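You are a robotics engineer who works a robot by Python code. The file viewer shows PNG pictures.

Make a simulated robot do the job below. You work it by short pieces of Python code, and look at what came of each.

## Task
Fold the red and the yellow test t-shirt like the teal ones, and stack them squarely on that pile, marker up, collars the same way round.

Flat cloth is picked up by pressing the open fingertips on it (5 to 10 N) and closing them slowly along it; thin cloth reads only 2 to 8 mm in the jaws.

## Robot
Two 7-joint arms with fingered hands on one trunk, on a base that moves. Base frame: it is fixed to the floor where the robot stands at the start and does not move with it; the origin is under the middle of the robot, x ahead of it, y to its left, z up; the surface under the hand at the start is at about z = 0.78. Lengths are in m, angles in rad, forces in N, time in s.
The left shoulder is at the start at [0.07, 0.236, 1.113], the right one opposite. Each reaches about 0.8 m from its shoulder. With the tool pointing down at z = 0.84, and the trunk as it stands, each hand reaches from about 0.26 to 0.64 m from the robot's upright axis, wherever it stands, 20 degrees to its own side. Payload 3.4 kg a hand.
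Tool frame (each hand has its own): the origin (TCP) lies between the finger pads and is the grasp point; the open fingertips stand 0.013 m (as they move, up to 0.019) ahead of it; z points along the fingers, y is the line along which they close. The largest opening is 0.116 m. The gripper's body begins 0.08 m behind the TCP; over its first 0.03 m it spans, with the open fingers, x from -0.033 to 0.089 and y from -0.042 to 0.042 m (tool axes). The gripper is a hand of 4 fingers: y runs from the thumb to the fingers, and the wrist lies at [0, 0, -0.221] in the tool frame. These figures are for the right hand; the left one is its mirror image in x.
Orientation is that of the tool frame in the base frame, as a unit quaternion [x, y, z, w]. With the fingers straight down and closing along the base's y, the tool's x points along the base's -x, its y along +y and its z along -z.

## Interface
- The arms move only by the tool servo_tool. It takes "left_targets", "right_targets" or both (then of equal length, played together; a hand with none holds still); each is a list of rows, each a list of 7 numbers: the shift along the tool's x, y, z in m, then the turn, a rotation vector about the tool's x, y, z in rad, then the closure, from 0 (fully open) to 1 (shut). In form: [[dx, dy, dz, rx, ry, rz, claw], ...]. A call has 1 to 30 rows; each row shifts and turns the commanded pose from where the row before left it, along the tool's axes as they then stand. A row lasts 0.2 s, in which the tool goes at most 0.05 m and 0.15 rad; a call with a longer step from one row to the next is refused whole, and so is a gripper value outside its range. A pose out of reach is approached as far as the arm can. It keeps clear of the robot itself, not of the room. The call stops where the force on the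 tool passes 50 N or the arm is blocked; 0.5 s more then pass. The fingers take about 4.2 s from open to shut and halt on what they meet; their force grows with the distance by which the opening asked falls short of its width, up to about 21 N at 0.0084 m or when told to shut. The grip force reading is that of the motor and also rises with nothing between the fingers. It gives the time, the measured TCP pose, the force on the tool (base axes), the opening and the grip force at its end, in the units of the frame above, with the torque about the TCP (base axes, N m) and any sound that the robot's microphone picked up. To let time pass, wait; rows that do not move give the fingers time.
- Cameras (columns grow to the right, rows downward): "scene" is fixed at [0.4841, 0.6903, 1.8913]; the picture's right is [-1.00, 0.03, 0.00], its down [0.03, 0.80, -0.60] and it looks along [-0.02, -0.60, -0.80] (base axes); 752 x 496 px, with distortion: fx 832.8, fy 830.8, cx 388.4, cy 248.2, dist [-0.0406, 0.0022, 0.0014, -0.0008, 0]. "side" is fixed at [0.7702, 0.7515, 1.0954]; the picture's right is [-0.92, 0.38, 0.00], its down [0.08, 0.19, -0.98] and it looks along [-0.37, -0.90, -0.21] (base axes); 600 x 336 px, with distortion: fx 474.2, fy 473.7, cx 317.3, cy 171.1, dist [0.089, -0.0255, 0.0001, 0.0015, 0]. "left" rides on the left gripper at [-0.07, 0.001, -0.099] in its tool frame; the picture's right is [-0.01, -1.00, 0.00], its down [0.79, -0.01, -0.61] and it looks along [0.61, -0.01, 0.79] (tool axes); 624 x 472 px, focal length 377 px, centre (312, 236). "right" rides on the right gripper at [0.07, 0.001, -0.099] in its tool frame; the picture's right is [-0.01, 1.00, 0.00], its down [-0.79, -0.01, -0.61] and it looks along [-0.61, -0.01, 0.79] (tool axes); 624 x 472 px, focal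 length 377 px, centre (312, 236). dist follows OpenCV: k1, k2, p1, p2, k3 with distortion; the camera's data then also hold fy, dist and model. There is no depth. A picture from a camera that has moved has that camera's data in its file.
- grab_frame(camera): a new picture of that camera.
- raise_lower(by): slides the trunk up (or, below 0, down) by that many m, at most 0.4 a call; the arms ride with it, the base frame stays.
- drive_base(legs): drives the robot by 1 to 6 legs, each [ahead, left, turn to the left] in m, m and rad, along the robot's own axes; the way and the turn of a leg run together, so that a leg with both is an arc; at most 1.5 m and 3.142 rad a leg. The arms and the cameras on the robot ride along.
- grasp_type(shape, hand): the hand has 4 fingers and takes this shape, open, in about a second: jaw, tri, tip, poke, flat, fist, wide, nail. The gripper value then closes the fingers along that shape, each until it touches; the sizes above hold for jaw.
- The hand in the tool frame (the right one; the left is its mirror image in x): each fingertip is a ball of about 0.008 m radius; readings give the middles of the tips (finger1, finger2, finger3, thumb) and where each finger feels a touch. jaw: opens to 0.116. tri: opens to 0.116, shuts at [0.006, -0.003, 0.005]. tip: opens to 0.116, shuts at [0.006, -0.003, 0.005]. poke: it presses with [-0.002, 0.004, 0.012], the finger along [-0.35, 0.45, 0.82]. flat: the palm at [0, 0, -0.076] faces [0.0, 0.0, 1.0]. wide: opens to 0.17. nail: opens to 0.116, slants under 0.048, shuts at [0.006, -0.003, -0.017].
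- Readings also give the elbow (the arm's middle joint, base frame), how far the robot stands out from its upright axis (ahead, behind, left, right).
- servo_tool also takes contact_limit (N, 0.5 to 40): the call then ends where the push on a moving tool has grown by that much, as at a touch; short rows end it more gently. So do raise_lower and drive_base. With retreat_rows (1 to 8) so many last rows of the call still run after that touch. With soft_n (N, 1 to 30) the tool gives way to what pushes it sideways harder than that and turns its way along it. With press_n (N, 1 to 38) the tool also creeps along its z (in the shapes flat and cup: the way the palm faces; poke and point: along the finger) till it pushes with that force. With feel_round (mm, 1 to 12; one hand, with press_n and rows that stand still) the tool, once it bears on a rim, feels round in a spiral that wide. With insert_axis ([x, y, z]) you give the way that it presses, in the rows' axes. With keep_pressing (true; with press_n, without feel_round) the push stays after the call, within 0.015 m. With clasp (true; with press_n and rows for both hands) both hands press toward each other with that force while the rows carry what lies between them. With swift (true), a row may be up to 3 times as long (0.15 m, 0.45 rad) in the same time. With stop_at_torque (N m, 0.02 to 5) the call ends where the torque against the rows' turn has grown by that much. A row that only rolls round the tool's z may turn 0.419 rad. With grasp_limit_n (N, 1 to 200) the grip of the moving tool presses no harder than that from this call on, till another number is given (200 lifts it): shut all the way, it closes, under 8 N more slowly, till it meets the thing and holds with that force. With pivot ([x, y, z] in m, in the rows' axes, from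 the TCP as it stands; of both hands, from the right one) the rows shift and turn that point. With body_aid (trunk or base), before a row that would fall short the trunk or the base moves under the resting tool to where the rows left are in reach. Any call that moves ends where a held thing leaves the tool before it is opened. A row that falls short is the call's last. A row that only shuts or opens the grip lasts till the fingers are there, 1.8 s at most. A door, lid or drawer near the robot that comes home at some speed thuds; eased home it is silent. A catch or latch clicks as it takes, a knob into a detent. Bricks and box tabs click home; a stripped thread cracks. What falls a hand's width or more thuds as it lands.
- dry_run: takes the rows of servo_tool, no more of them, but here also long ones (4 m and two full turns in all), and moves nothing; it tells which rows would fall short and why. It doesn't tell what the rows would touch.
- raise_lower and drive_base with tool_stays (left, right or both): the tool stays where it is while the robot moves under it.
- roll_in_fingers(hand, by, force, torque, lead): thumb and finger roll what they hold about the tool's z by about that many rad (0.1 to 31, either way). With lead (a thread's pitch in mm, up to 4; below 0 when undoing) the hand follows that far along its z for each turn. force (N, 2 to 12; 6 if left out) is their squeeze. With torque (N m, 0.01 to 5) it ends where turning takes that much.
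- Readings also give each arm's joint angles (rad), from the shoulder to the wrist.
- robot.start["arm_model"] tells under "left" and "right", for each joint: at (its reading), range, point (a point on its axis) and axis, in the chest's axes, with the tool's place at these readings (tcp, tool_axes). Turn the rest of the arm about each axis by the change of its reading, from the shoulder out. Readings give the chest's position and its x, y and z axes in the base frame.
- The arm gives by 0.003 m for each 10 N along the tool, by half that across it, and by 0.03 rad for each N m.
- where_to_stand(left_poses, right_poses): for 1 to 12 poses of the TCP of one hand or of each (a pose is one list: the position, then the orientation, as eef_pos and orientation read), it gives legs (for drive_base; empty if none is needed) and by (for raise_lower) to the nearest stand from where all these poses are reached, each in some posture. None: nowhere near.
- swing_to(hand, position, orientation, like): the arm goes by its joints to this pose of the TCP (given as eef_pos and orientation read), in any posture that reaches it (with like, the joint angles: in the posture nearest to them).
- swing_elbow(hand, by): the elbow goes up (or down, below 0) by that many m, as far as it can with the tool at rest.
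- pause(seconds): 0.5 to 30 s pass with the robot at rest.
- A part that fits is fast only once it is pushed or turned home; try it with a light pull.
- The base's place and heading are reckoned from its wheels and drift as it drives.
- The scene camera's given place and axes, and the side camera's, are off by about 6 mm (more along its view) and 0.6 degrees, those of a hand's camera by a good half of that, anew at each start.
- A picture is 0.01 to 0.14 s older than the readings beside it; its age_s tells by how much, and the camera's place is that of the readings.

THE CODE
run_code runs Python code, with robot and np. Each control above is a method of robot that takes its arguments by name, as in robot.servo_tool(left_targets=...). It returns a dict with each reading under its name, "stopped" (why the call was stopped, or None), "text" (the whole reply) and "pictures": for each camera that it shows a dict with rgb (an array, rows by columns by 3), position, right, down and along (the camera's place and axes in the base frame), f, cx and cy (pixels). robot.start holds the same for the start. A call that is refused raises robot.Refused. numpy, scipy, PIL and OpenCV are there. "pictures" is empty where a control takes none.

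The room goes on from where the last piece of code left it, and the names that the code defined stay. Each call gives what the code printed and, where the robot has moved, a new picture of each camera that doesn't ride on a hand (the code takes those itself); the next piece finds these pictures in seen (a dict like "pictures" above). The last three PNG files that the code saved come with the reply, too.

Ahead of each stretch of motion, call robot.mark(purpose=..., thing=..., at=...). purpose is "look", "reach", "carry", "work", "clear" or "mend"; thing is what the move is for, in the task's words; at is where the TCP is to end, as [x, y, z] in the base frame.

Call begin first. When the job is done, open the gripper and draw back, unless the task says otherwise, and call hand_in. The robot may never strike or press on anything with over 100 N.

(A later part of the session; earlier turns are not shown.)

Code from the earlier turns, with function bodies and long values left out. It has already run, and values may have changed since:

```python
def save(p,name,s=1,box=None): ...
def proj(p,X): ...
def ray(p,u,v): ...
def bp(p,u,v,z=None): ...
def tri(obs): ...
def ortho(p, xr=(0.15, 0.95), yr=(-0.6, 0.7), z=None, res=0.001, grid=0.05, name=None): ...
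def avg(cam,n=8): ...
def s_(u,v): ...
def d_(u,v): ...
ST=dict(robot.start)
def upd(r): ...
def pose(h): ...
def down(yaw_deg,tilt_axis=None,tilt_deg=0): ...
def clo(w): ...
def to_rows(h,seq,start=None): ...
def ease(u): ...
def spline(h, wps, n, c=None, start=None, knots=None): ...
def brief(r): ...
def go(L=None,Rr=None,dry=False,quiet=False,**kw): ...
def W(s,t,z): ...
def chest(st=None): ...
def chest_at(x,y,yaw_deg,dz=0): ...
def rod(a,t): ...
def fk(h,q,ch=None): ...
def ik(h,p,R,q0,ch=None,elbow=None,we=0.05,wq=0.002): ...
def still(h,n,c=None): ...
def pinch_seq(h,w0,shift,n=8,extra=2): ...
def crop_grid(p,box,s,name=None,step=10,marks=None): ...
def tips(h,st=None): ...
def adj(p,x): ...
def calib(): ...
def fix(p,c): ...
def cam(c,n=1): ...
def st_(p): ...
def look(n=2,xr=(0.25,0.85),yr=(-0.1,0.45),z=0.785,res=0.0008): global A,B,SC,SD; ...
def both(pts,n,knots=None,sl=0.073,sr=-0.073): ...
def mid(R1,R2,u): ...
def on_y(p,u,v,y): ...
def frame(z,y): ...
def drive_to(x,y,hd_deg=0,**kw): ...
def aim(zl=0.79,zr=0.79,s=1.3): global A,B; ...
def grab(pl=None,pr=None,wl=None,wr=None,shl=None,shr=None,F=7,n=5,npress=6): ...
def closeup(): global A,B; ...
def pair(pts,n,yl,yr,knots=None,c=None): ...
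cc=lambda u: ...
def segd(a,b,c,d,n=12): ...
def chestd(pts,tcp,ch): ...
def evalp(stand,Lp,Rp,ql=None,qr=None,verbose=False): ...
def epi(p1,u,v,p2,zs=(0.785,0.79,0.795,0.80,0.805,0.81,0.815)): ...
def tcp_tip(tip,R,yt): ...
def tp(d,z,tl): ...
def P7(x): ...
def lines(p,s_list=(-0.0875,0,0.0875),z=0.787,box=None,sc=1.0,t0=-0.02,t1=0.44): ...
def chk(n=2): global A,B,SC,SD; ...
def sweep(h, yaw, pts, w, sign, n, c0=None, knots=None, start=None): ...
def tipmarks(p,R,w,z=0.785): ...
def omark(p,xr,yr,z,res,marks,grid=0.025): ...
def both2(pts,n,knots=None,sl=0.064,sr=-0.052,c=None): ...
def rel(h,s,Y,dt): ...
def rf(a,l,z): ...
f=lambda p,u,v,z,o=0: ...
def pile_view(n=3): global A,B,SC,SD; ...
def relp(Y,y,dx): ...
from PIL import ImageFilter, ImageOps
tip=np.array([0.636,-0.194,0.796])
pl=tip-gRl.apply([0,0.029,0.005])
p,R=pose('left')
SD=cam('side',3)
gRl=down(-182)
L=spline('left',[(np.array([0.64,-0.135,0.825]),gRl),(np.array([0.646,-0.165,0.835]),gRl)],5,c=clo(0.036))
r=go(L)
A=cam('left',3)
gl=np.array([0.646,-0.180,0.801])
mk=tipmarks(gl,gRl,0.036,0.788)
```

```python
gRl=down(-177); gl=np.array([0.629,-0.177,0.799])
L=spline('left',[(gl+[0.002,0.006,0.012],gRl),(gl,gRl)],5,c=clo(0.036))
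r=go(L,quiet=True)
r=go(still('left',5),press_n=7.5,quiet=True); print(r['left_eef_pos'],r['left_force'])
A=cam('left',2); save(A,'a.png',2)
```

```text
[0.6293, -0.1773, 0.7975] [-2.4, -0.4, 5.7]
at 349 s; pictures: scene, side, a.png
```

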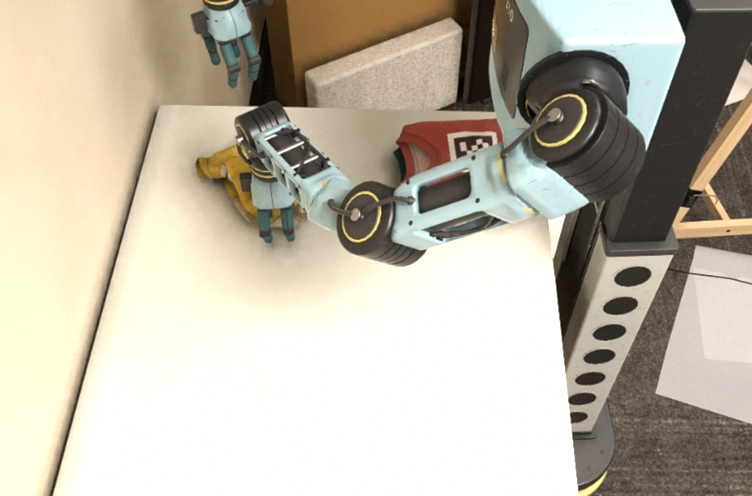

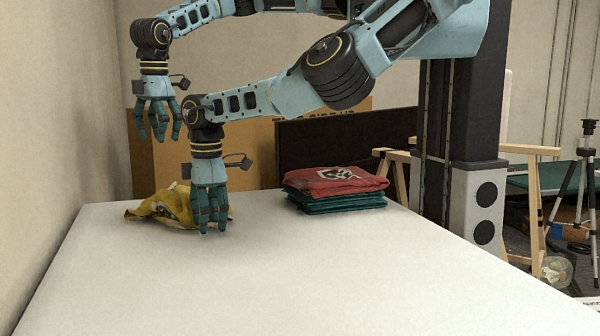

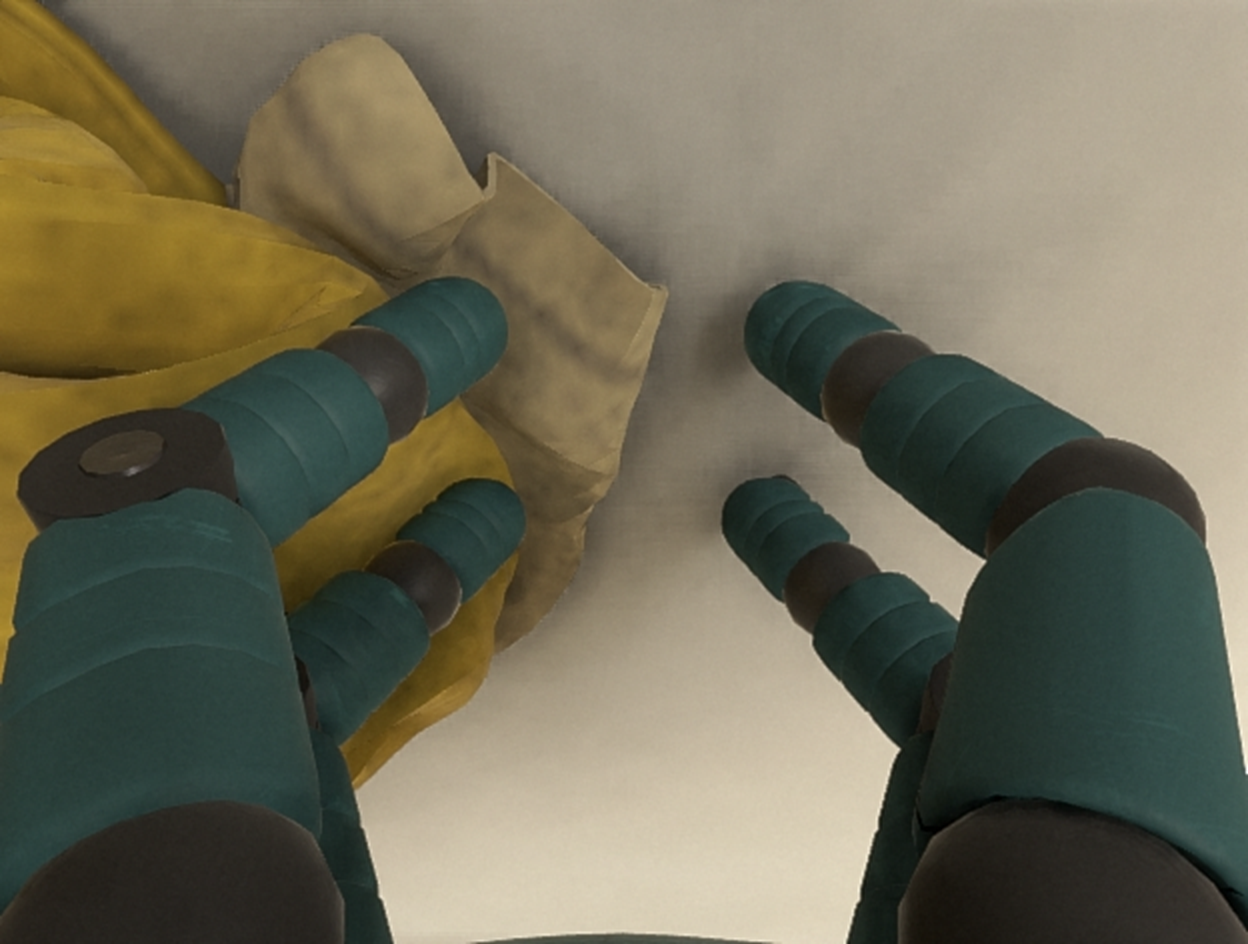

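```python
r=go(still('left',1)+pinch_seq('left',0.036,[0.001,-0.016,0],n=9),press_n=8)
print(r['left_fingertips'])
A=cam('left',2); save(A,'a.png',2.6,box=(100,0,520,360))
```

```text
t 351.8 stopped: None base [0.1843, -0.1252, 0.005] chest z 1.2723
  left [0.6295, -0.1937, 0.7917] F [-1.0, 0.8, 8.1] w 0.0125 g 20.8 q [0.834, -0.145, -1.321, 0.876, 0.787, -1.356, -0.506] elb [0.4549, 0.044, 1.099]
  right [0.6991, -0.3996, 0.9507] F [0.2, 0.6, -0.1] w 0.0488 g 0.3 q [1.723, 0.834, -2.091, 1.543, -1.457, 1.166, 1.71] elb [0.456, -0.547, 1.289]
  | left joints allow a turn about the tool's z of: [2.618, -2.443]
[[-0.0187, 0.0046, 0.0009], [0.0192, 0.0052, 0.0007], [0.0187, -0.0049, 0.0008], [-0.0183, -0.0103, 0.0022]]
at 352 s; pictures: scene, side, a.png
```

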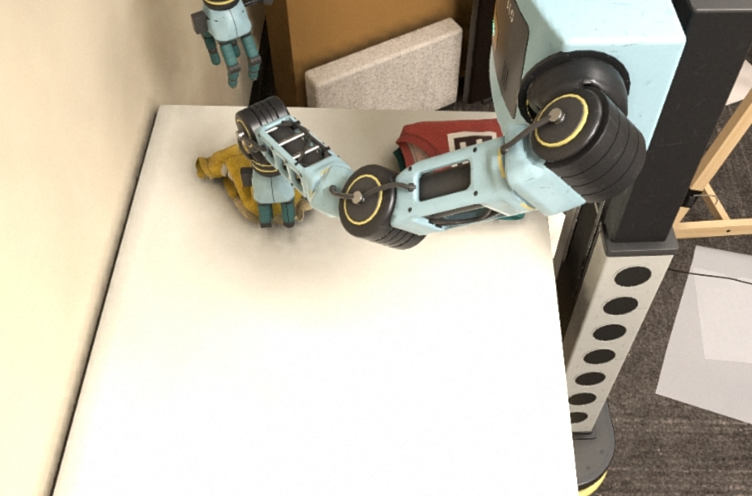

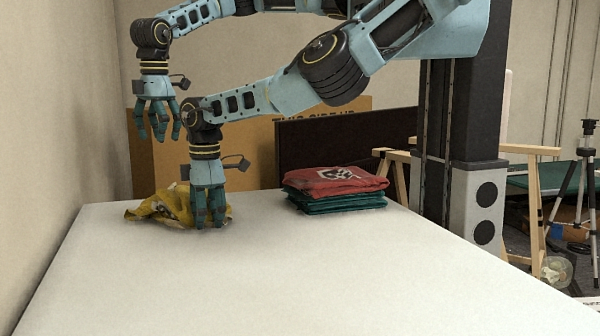

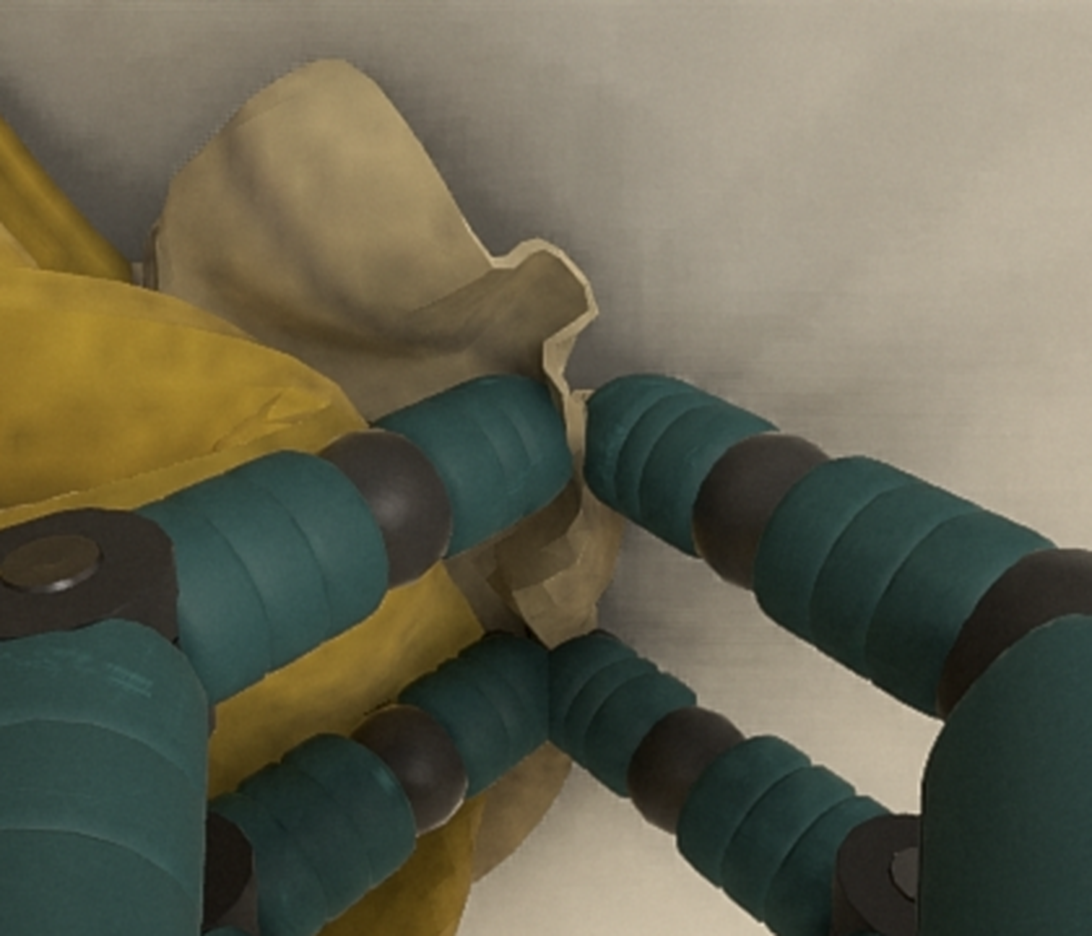

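```python
ex=np.array([1.0,0,0])
print(down(-180,ex,-20).apply([0,0,1]))
robot.mark(purpose="work",thing="yellow t-shirt, pull the sleeve and shoulder out of the heap",at=[0.62,0.16,0.815])
L=spline('left',[(np.array([0.635,-0.15,0.86]),down(-177,ex,-6)),(np.array([0.645,-0.085,1.0]),down(-170,ex,-14)),(np.array([0.64,0.03,0.97]),down(-163,ex,-20)),(np.array([0.63,0.14,0.86]),down(-155,ex,-26)),(np.array([0.625,0.18,0.815]),down(-150,ex,-28))],18)
d=go(L,dry=True)
if 'every row is in reach' in d['text']:
    r=go(L)
look(3,xr=(0.4,0.88),yr=(-0.42,0.3),z=0.79,res=0.0008)
```

```text
[ 0.     -0.342  -0.9397]
left_targets n 18 max step 0.057 0.068
every row is in reach
left fingertips at the last pose, as now bent (base frame): [[0.611, 0.167, 0.818], [0.643, 0.184, 0.809], [0.638, 0.192, 0.805], [0.604, 0.179, 0.811]]
left_targets n 18 max step 0.057 0.068
Traceback (most recent call last):
  File "code145", line 8, in <module>
    r=go(L)
  File "code7", line 54, in go
    r=upd(robot.servo_tool(**a,**kw))
          ~~~~~~~~~~~~~~~~^^^^^^^^^^
Refused: row 7 steps farther than a row can; nothing moved
at 352 s; pictures: scene, side
```

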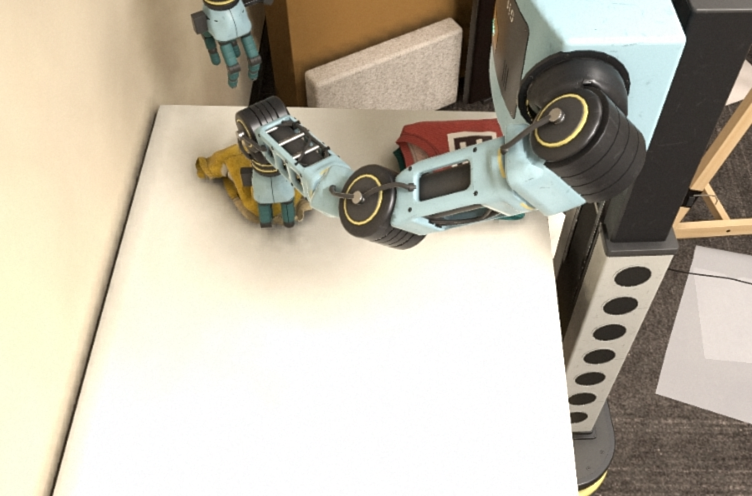

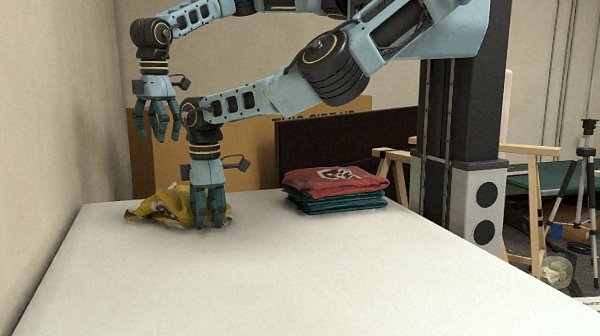

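```python
L=spline('left',[(np.array([0.635,-0.15,0.86]),down(-185,ex,-4)),(np.array([0.645,-0.085,1.0]),down(-205,ex,-10)),(np.array([0.64,0.03,0.97]),down(-222,ex,-14)),(np.array([0.63,0.14,0.86]),down(-236,ex,-16)),(np.array([0.625,0.18,0.815]),down(-240,ex,-16))],22)
d=go(L,dry=True)
if 'every row is in reach' in d['text']:
    r=go(L)
look(3,xr=(0.4,0.88),yr=(-0.42,0.3),z=0.79,res=0.0008)
```

```text
left_targets n 22 max step 0.047 0.106
every row is in reach
left fingertips at the last pose, as now bent (base frame): [[0.61, 0.193, 0.808], [0.629, 0.161, 0.817], [0.638, 0.166, 0.816], [0.624, 0.199, 0.805]]
t 358.0 stopped: None base [0.1843, -0.1252, 0.005] chest z 1.2725
  left [0.6243, 0.1805, 0.8132] F [0.3, -0.7, 0.8] w 0.0105 g 20.9 q [0.559, 1.016, -0.984, 1.503, 1.384, -1.124, -2.309] elb [0.353, 0.331, 1.142]
  right [0.6995, -0.3987, 0.9507] F [-0.2, -0.1, -0.4] w 0.0488 g 0.0 q [1.723, 0.836, -2.091, 1.543, -1.457, 1.164, 1.71] elb [0.456, -0.547, 1.289]
  | left joints allow a turn about the tool's z of: [0.698, -5.411]
at 358 s; pictures: scene, side, h.png, o.png
```

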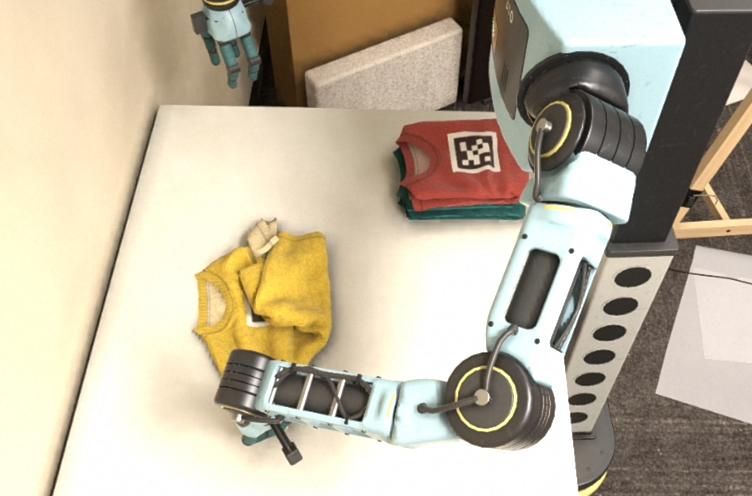

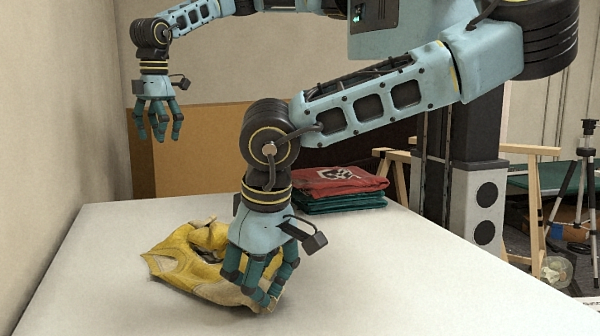

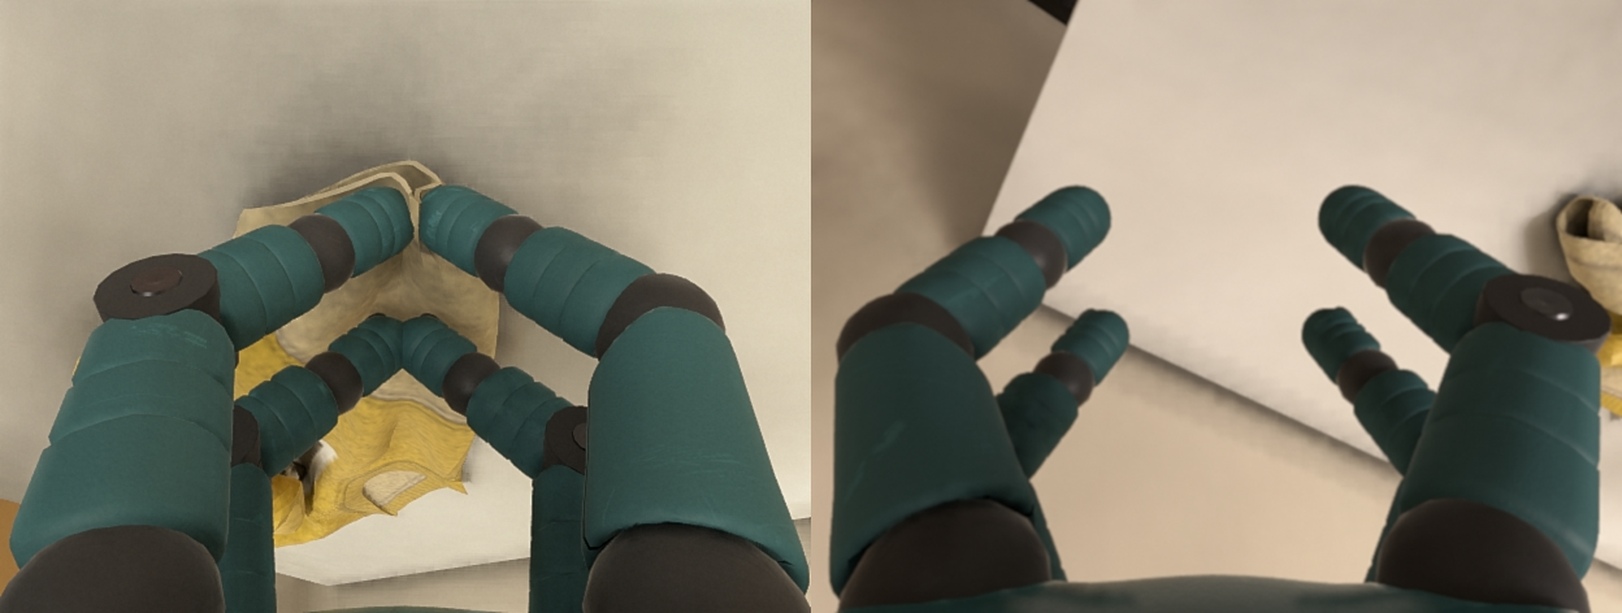

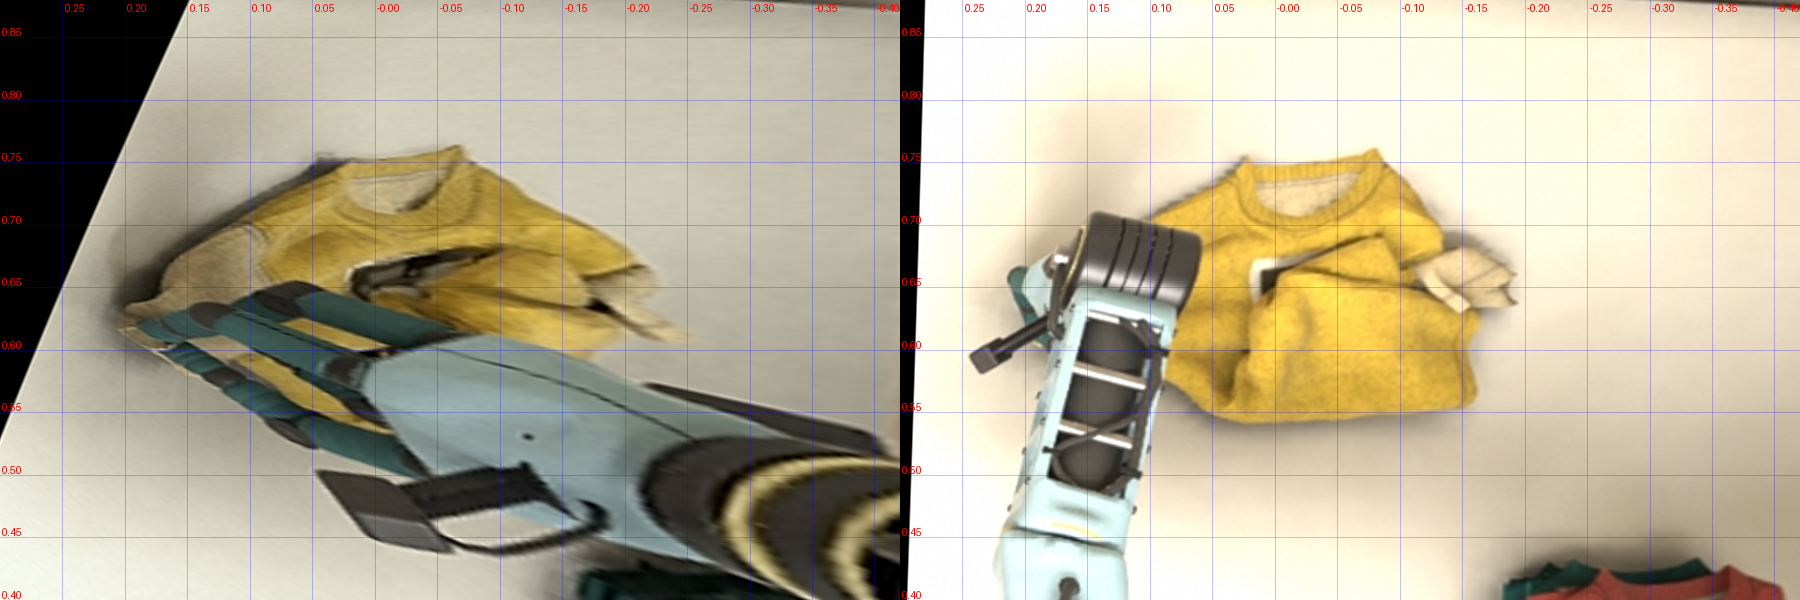

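```python
print(ST['time_s'],ST['left_eef_pos'],ST['left_width'],ST['right_eef_pos'],ST['robot x, y, heading'])
SC=cam('scene',8);SD=cam('side',8);A=cam('left',4);B=cam('right',4)
crop_grid(SC,(185,205,345,385),6,'a.png',step=10)
crop_grid(SD,(130,205,300,320),8.5,'c.png',step=10)
crop_grid(A,(160,220,420,440),4.5,'h.png',step=20)
```

```text
358.0 [0.6243, 0.1805, 0.8132] 0.0105 [0.6995, -0.3987, 0.9507] [0.1843, -0.1252, 0.005]
at 358 s; pictures: a.png, c.png, h.png
```

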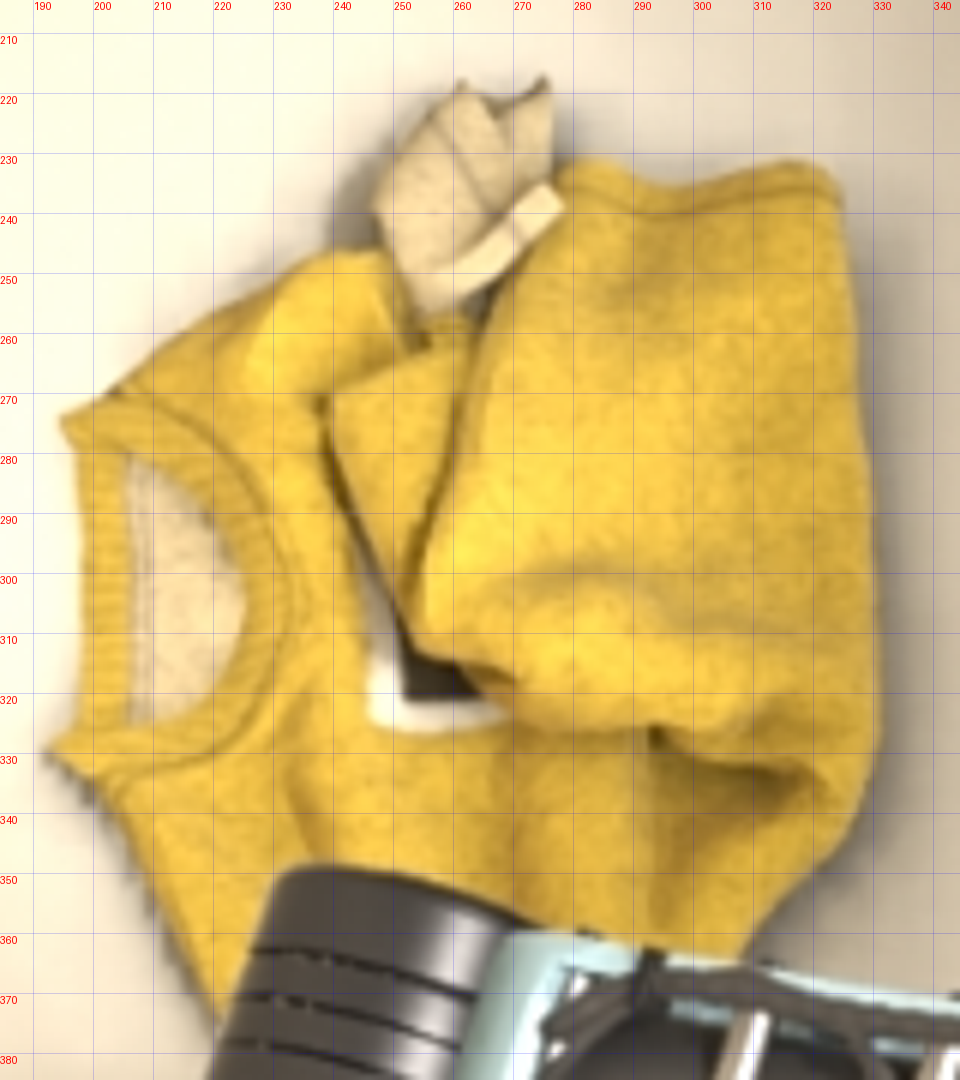

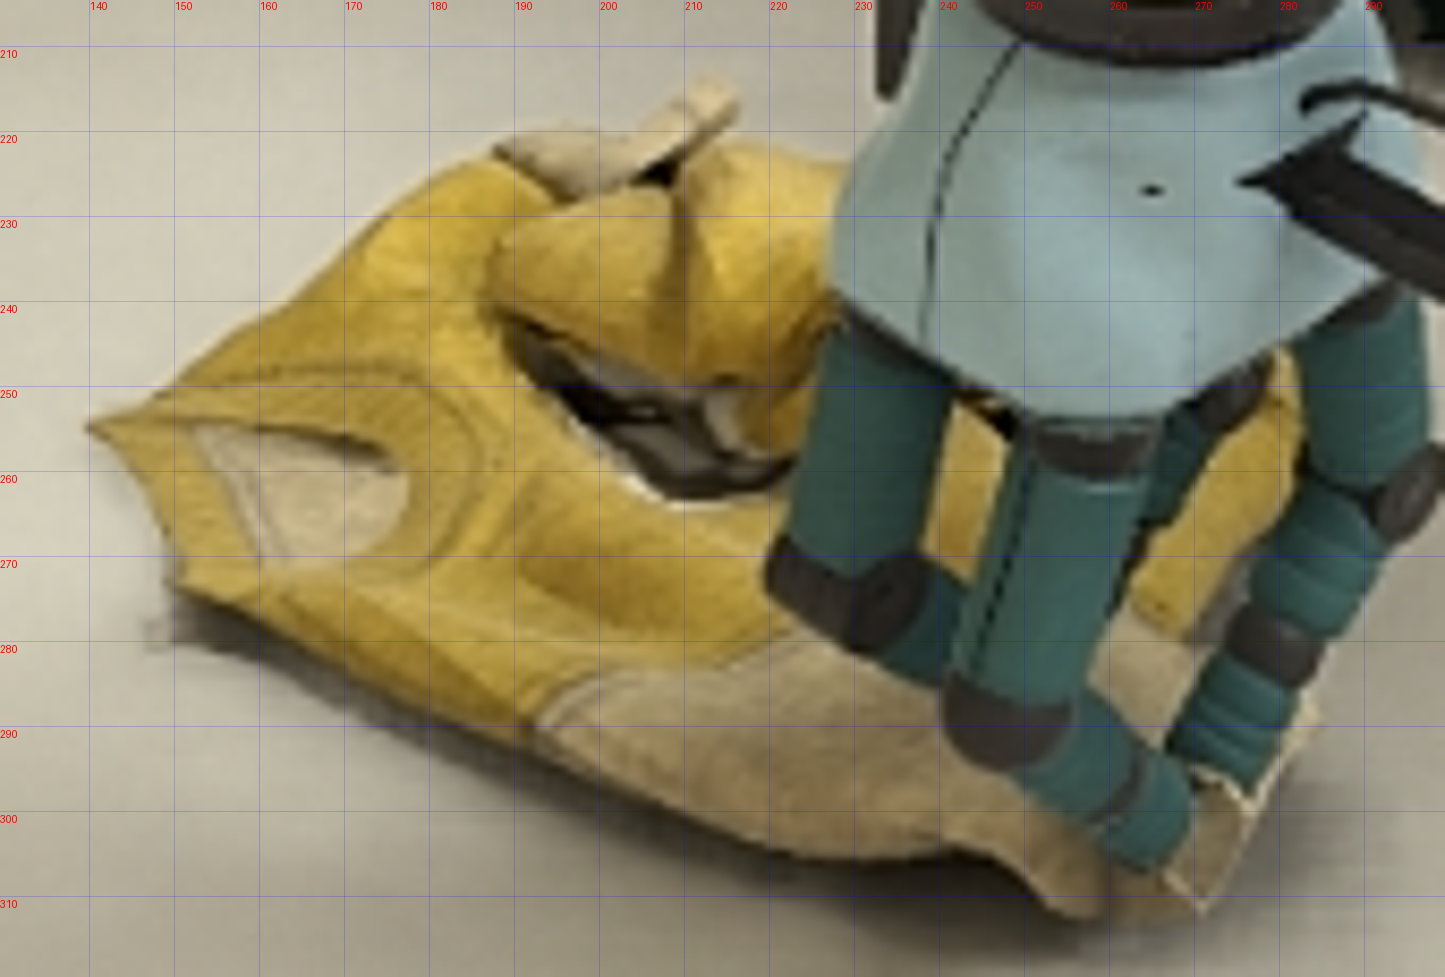

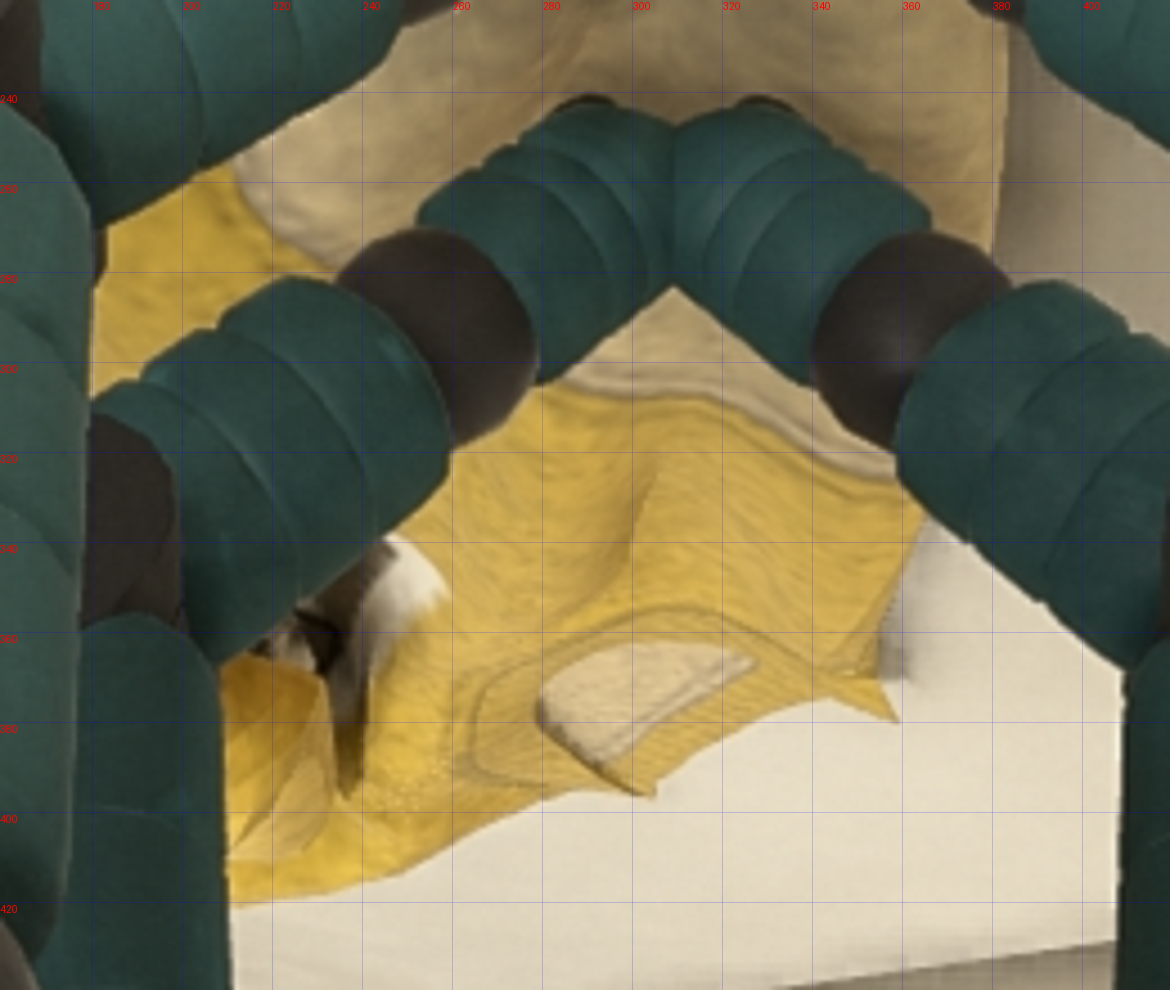

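```python
for nm,ob in {
 'collar1':[(SC,192,330),(SD,149.5,272),(A,359,379.5)],
 'collar2':[(SC,194.5,274),(SD,139.5,254.5),(A,304.5,396)],
 'sh1':[(SD,192,291),(A,366,333)],
 'sh2 end':[(SC,248,246.5),(SD,188,223)],
 'sh2 mid':[(SC,237,247),(SD,180,226)],
 'loop2':[(SC,238,271),(SD,187.5,236)],
 'beige tip':[(SC,276,237),(SD,214,215)],
 'beige elbow':[(SC,256,256),(SD,198,227)],
 }.items():
    X,res=tri(ob); print(nm,X,[list(map(float,r)) for r in res])
robot.mark(purpose="reach",thing="yellow t-shirt, both shoulders",at=[0.70,0.10,0.80])
p,R=pose('left')
L=[(p,R,clo(0.008)),(p+[0,0,0.001],R,clo(0.016)),(p+[0,0,0.005],R,clo(0.022))]
L+=spline('left',[(p+[0.008,-0.008,0.04],down(-240,ex,-10)),(np.array([0.692,0.10,0.86]),down(-240))],9,start=L[-1][:2],c=clo(0.045))
Rr=spline('right',[(np.array([0.70,-0.22,0.935]),down(34)),(np.array([0.705,-0.125,0.89]),down(38))],12,c=clo(0.045))
d=go(L,Rr,dry=True)
if 'every row is in reach' in d['text']:
    r=go(L,Rr)
    A=cam('left',4);B=cam('right',4)
    save(np.hstack([A['rgb'],B['rgb']]),'h.png',1.45)
```

```text
collar1 [0.7532 0.0256 0.7941] [[0.5, -0.5], [0.1, 0.3], [1.4, 0.3]]
collar2 [ 0.7639 -0.0855  0.7832] [[-0.3, 0.0], [0.1, -0.1], [-0.1, -0.3]]
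sh1 [0.7025 0.1034 0.794 ] [[-0.7, -3.4], [1.9, -8.5]]
sh2 end [ 0.6764 -0.1123  0.8194] [[-1.3, -0.5], [1.2, 0.3]]
sh2 mid [ 0.6926 -0.1135  0.8159] [[-0.1, -0.0], [0.1, 0.1]]
loop2 [ 0.6868 -0.0689  0.8112] [[0.9, 0.3], [-0.9, -0.2]]
beige tip [ 0.6293 -0.1238  0.8262] [[0.0, -0.0], [-0.0, 0.0]]
beige elbow [ 0.6622 -0.0956  0.8153] [[-0.7, -0.3], [0.7, 0.2]]
left_targets n 12 max step 0.022 0.045
right_targets n 12 max step 0.037 0.022
every row is in reach
left fingertips at the last pose, as now bent (base frame): [[0.678, 0.113, 0.859], [0.696, 0.08, 0.858], [0.704, 0.085, 0.859], [0.691, 0.121, 0.858]]
right fingertips at the last pose, as now bent (base frame): [[0.669, -0.112, 0.887], [0.7, -0.089, 0.886], [0.74, -0.141, 0.886], [0.71, -0.164, 0.886]]
t 361.6 stopped: None base [0.1843, -0.1252, 0.005] chest z 1.2706
  left [0.692, 0.0998, 0.8601] F [-0.9, -1.0, 0.6] w 0.0449 g 0.1 q [0.848, 0.674, -1.1, 1.428, 1.035, -1.463, -1.974] elb [0.433, 0.262, 1.128]
  right [0.7048, -0.1263, 0.8908] F [-0.2, -0.2, 0.1] w 0.0456 g 0.0 q [1.484, 0.038, -2.007, 1.044, -1.422, 1.145, 1.906] elb [0.526, -0.345, 1.235]
  | left joints allow a turn about the tool's z of: [1.047, -5.76]
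  | right joints allow a turn about the tool's z of: [1.047, -4.887]
at 362 s; pictures: scene, side, h.png
```

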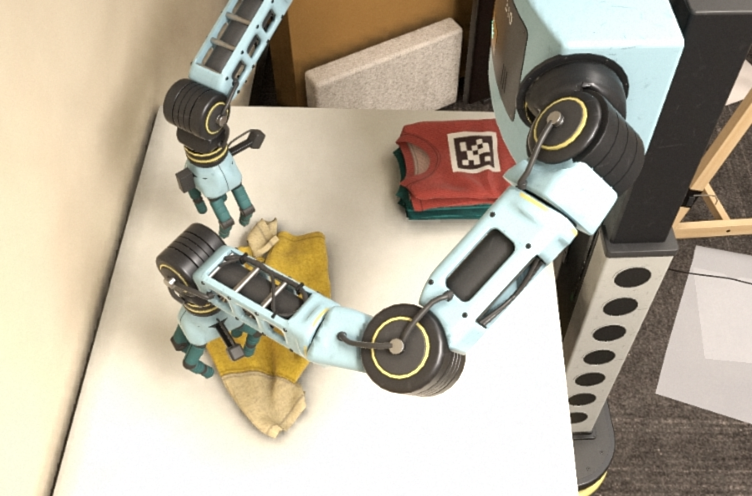

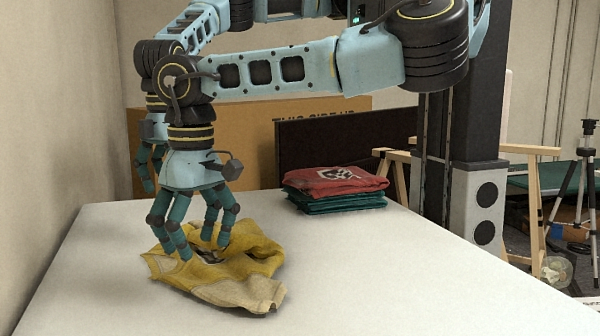

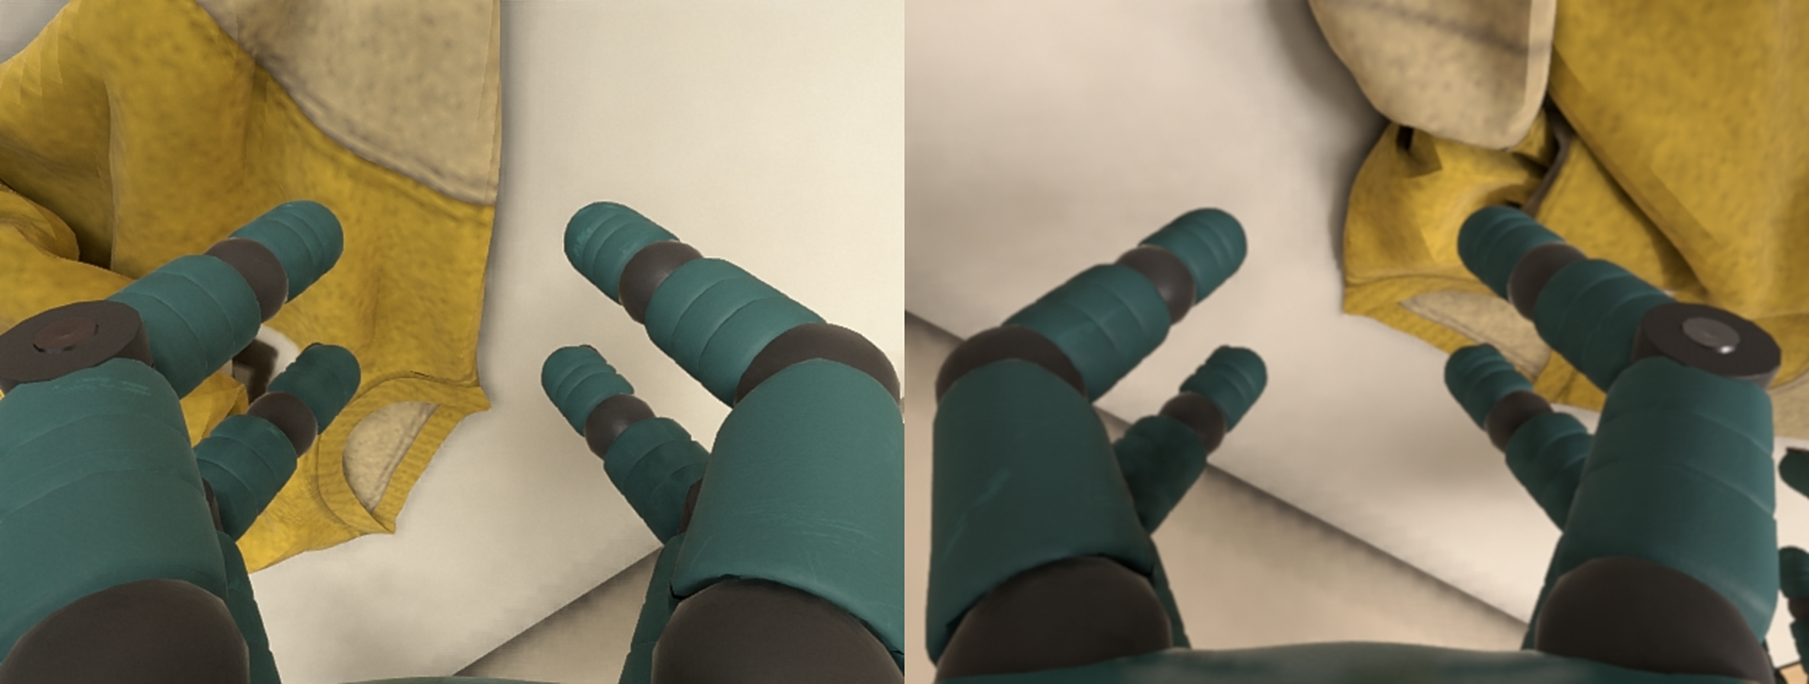

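```python
im=crop_grid(B,(270,0,520,240),4.6,None,step=20); im=im.point(lambda v:min(255,int(v*1.25))); im.filter(ImageFilter.UnsharpMask(6,120,2)).save('b.png')
print('sh1',tri([(A,342,141),(SD,192,291)]))
for u,v in [(344,20),(345,80),(338,200),(328,262)]: print(bp(A,u,v,0.792))
print('collar2',tri([(B,302,216),(SC,194.5,274),(SD,139.5,254.5)]))
for u,v in [(303,190),(303,150),(312,115),(337,86)]:
    print('B',u,v); epi(B,u,v,SC,zs=(0.785,0.795,0.805,0.815,0.825))
```

```text
sh1 (array([0.7037, 0.105 , 0.7904]), [array([-2.5, -3.2]), array([-1.3, -0.3])])
[0.6785 0.1468 0.792 ]
[0.6912 0.1284 0.792 ]
[0.7212 0.0765 0.792 ]
[0.7395 0.0373 0.792 ]
collar2 (array([ 0.7646, -0.0879,  0.7817]), [array([ 1.6, -0.7]), array([-0.3, -0.6]), array([-0.3,  0.3])])
B 303 190
   [ 0.7477 -0.1009  0.785 ] [205.  265.4]
   [ 0.7428 -0.1042  0.795 ] [207.2 260. ]
   [ 0.738  -0.1076  0.805 ] [209.3 254.7]
   [ 0.7332 -0.1109  0.815 ] [211.5 249.2]
   [ 0.7284 -0.1143  0.825 ] [213.7 243.8]
B 303 150
   [ 0.7262 -0.1169  0.785 ] [219.1 257.1]
   [ 0.7224 -0.1194  0.795 ] [220.6 252.2]
   [ 0.7186 -0.122   0.805 ] [222.1 247.2]
   [ 0.7149 -0.1246  0.815 ] [223.6 242.2]
   [ 0.7111 -0.1271  0.825 ] [225.2 237.1]
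B 312 115
   [ 0.7067 -0.1252  0.785 ] [231.5 252.7]
   [ 0.7038 -0.1274  0.795 ] [232.4 248. ]
   [ 0.701  -0.1295  0.805 ] [233.4 243.2]
   [ 0.6982 -0.1317  0.815 ] [234.3 238.4]
   [ 0.6954 -0.1339  0.825 ] [235.3 233.5]
B 337 86
   [ 0.6865 -0.1242  0.785 ] [243.7 252.9]
   [ 0.6847 -0.1264  0.795 ] [244.1 248.2]
   [ 0.6828 -0.1286  0.805 ] [244.5 243.4]
   [ 0.681  -0.1308  0.815 ] [244.9 238.6]
   [ 0.6792 -0.133   0.825 ] [245.3 233.7]
at 362 s; pictures: b.png
```

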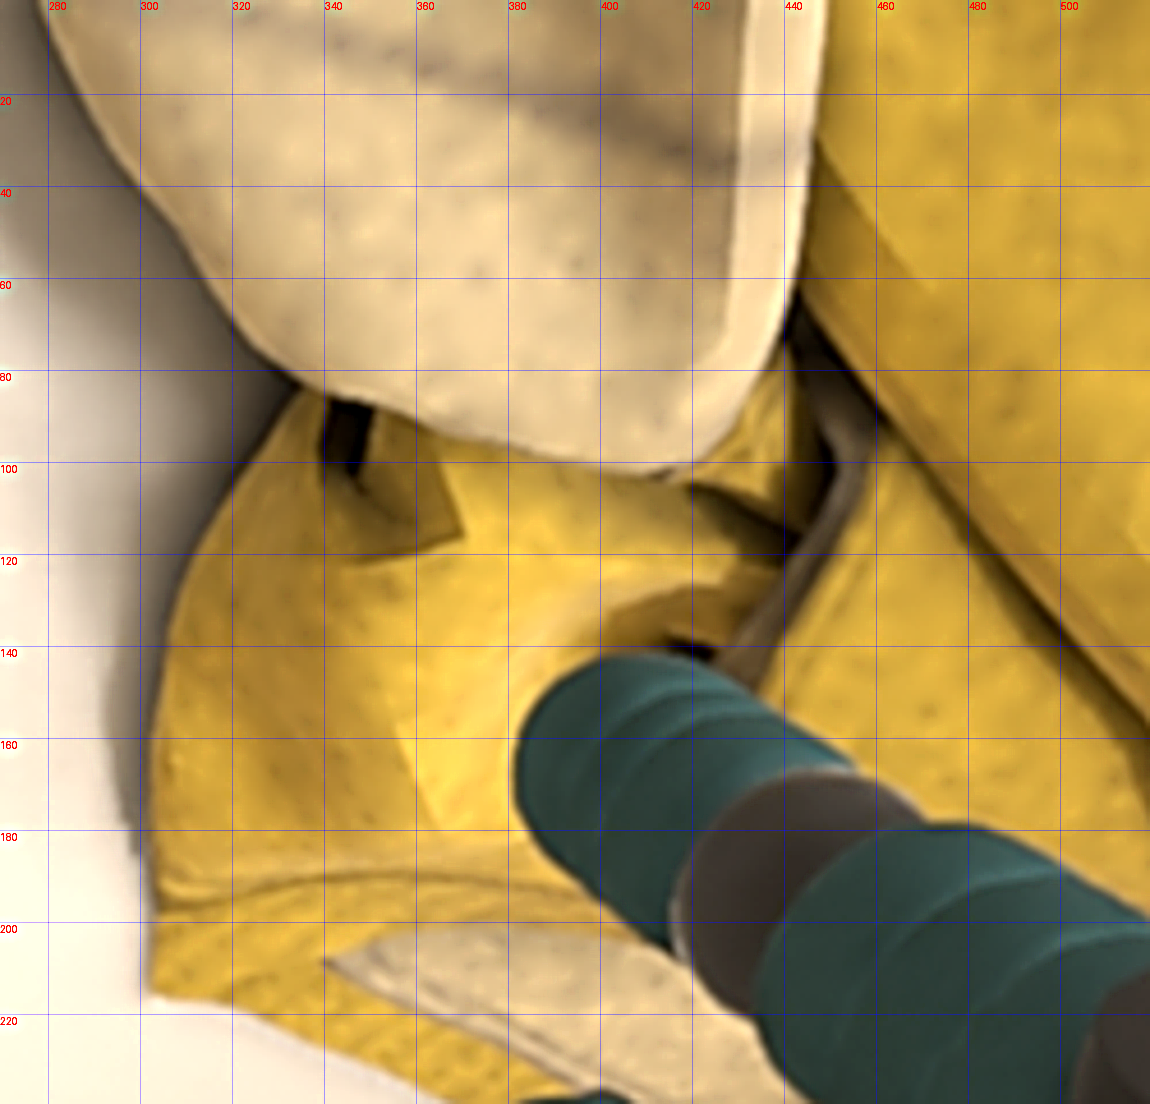

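```python
gl=np.array([0.6926,0.098,0.800]);gRl=down(-240)
gr=np.array([0.707,-0.113,0.802]);gRr=down(21)
L=spline('left',[(gl,gRl)],7,c=clo(0.038)); Rr=spline('right',[(gr+[0.002,-0.003,0.035],gRr),(gr,gRr)],7,c=clo(0.036))
d=go(L,Rr,dry=True)
if 'every row is in reach' in d['text']:
    r=go(L,Rr,quiet=True)
    r=go(still('left',6),still('right',6),press_n=7.5,quiet=True); print(r['left_eef_pos'],r['left_force'],r['right_eef_pos'],r['right_force'])
    A=cam('left',3);B=cam('right',3)
    save(np.hstack([A['rgb'],B['rgb']]),'h.png',1.45)
```

```text
left_targets n 7 max step 0.014 0.002
right_targets n 7 max step 0.02 0.091
every row is in reach
left fingertips at the last pose, as now bent (base frame): [[0.656, 0.099, 0.795], [0.675, 0.066, 0.794], [0.727, 0.096, 0.794], [0.709, 0.13, 0.795]]
right fingertips at the last pose, as now bent (base frame): [[0.678, -0.092, 0.797], [0.713, -0.078, 0.798], [0.735, -0.135, 0.798], [0.7, -0.149, 0.797]]
[0.6918, 0.0979, 0.7948] [-1.0, -0.7, 8.0] [0.7065, -0.1127, 0.7953] [-0.4, 0.2, 6.3]
at 366 s; pictures: scene, side, h.png
```

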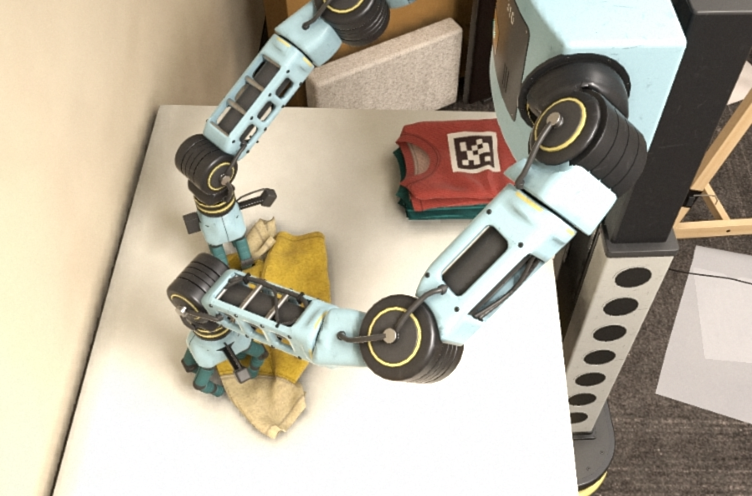

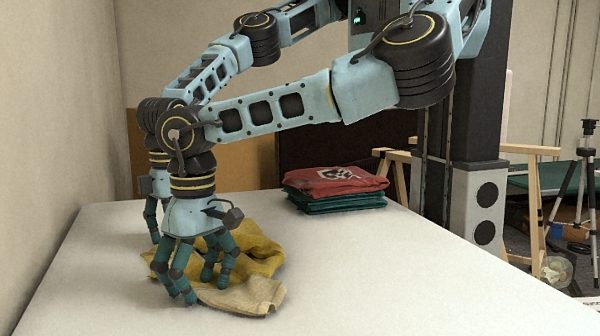

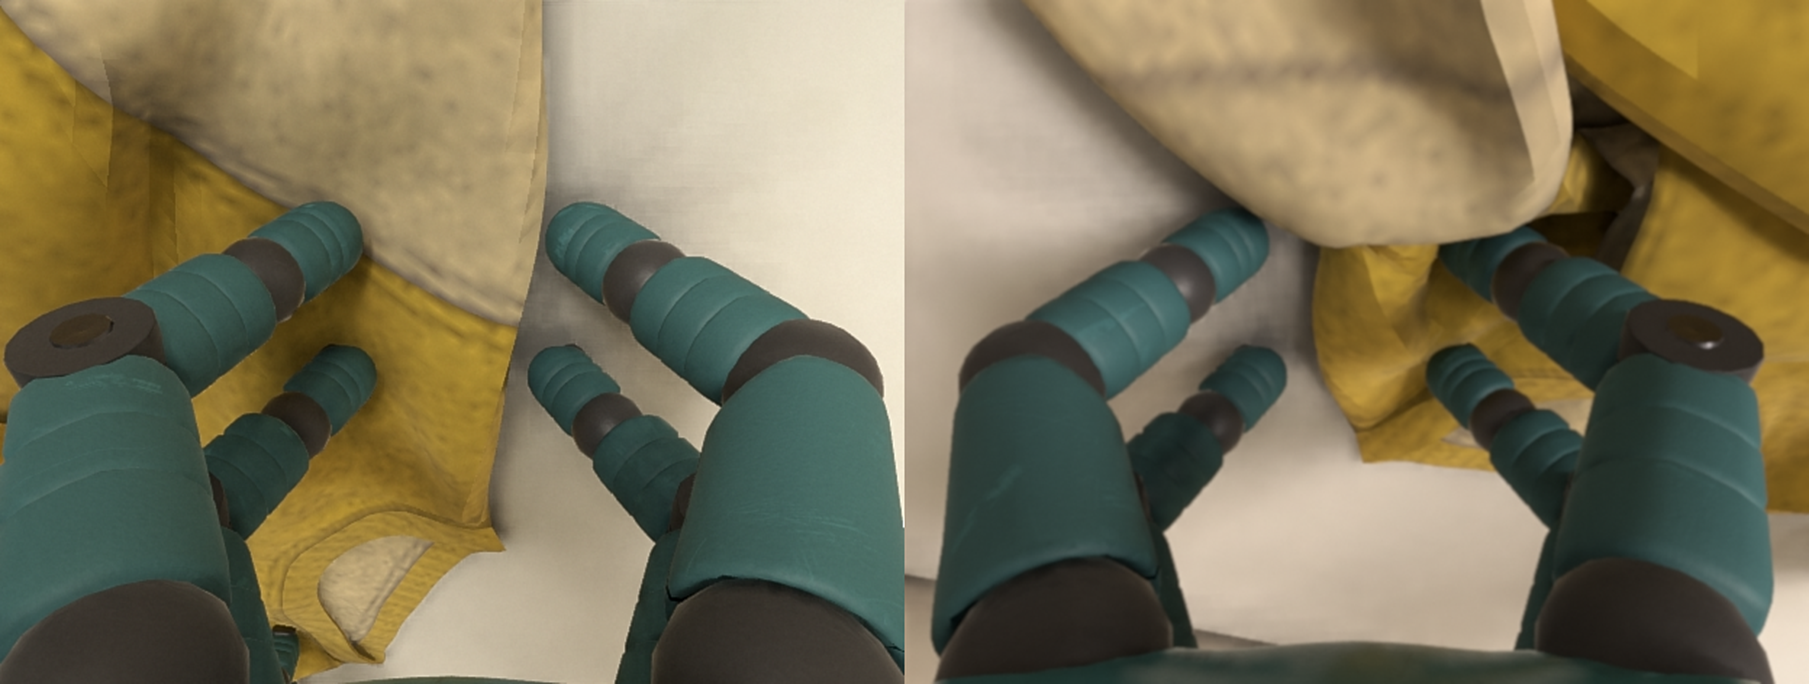

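```python
nl=np.array([np.cos(np.radians(30)),np.sin(np.radians(30)),0]); nr=np.array([np.cos(np.radians(-69)),np.sin(np.radians(-69)),0])
r=go(pinch_seq('left',0.038,-nl*0.018,n=9),pinch_seq('right',0.036,-nr*0.017,n=9),press_n=7)
print(r['left_fingertips'],r['right_fingertips'])
closeup()
```

```text
t 368.5 stopped: None base [0.1843, -0.1252, 0.005] chest z 1.2707
  left [0.6773, 0.0895, 0.7925] F [1.0, 0.8, 8.4] w 0.0137 g 20.9 q [0.763, 0.595, -1.147, 1.3, 0.96, -1.323, -1.983] elb [0.428, 0.242, 1.104]
  right [0.701, -0.0969, 0.7921] F [0.7, -2.1, 7.7] w 0.0156 g 21.0 q [1.145, -0.298, -2.03, 0.37, -1.419, 1.073, 1.932] elb [0.479, -0.256, 1.155]
  | left joints allow a turn about the tool's z of: [1.047, -5.585]
  | right joints allow a turn about the tool's z of: [1.047, -4.887]
[[-0.0196, 0.006, 0.0008], [0.0195, 0.0079, 0.0016], [0.019, -0.0076, 0.0016], [-0.019, -0.01, 0.0017]] [[0.0187, 0.0067, 0.0007], [-0.0195, 0.0072, 0.0011], [-0.0194, -0.0081, 0.0015], [0.0193, -0.0109, 0.0022]]
at 369 s; pictures: scene, side, h.png
```

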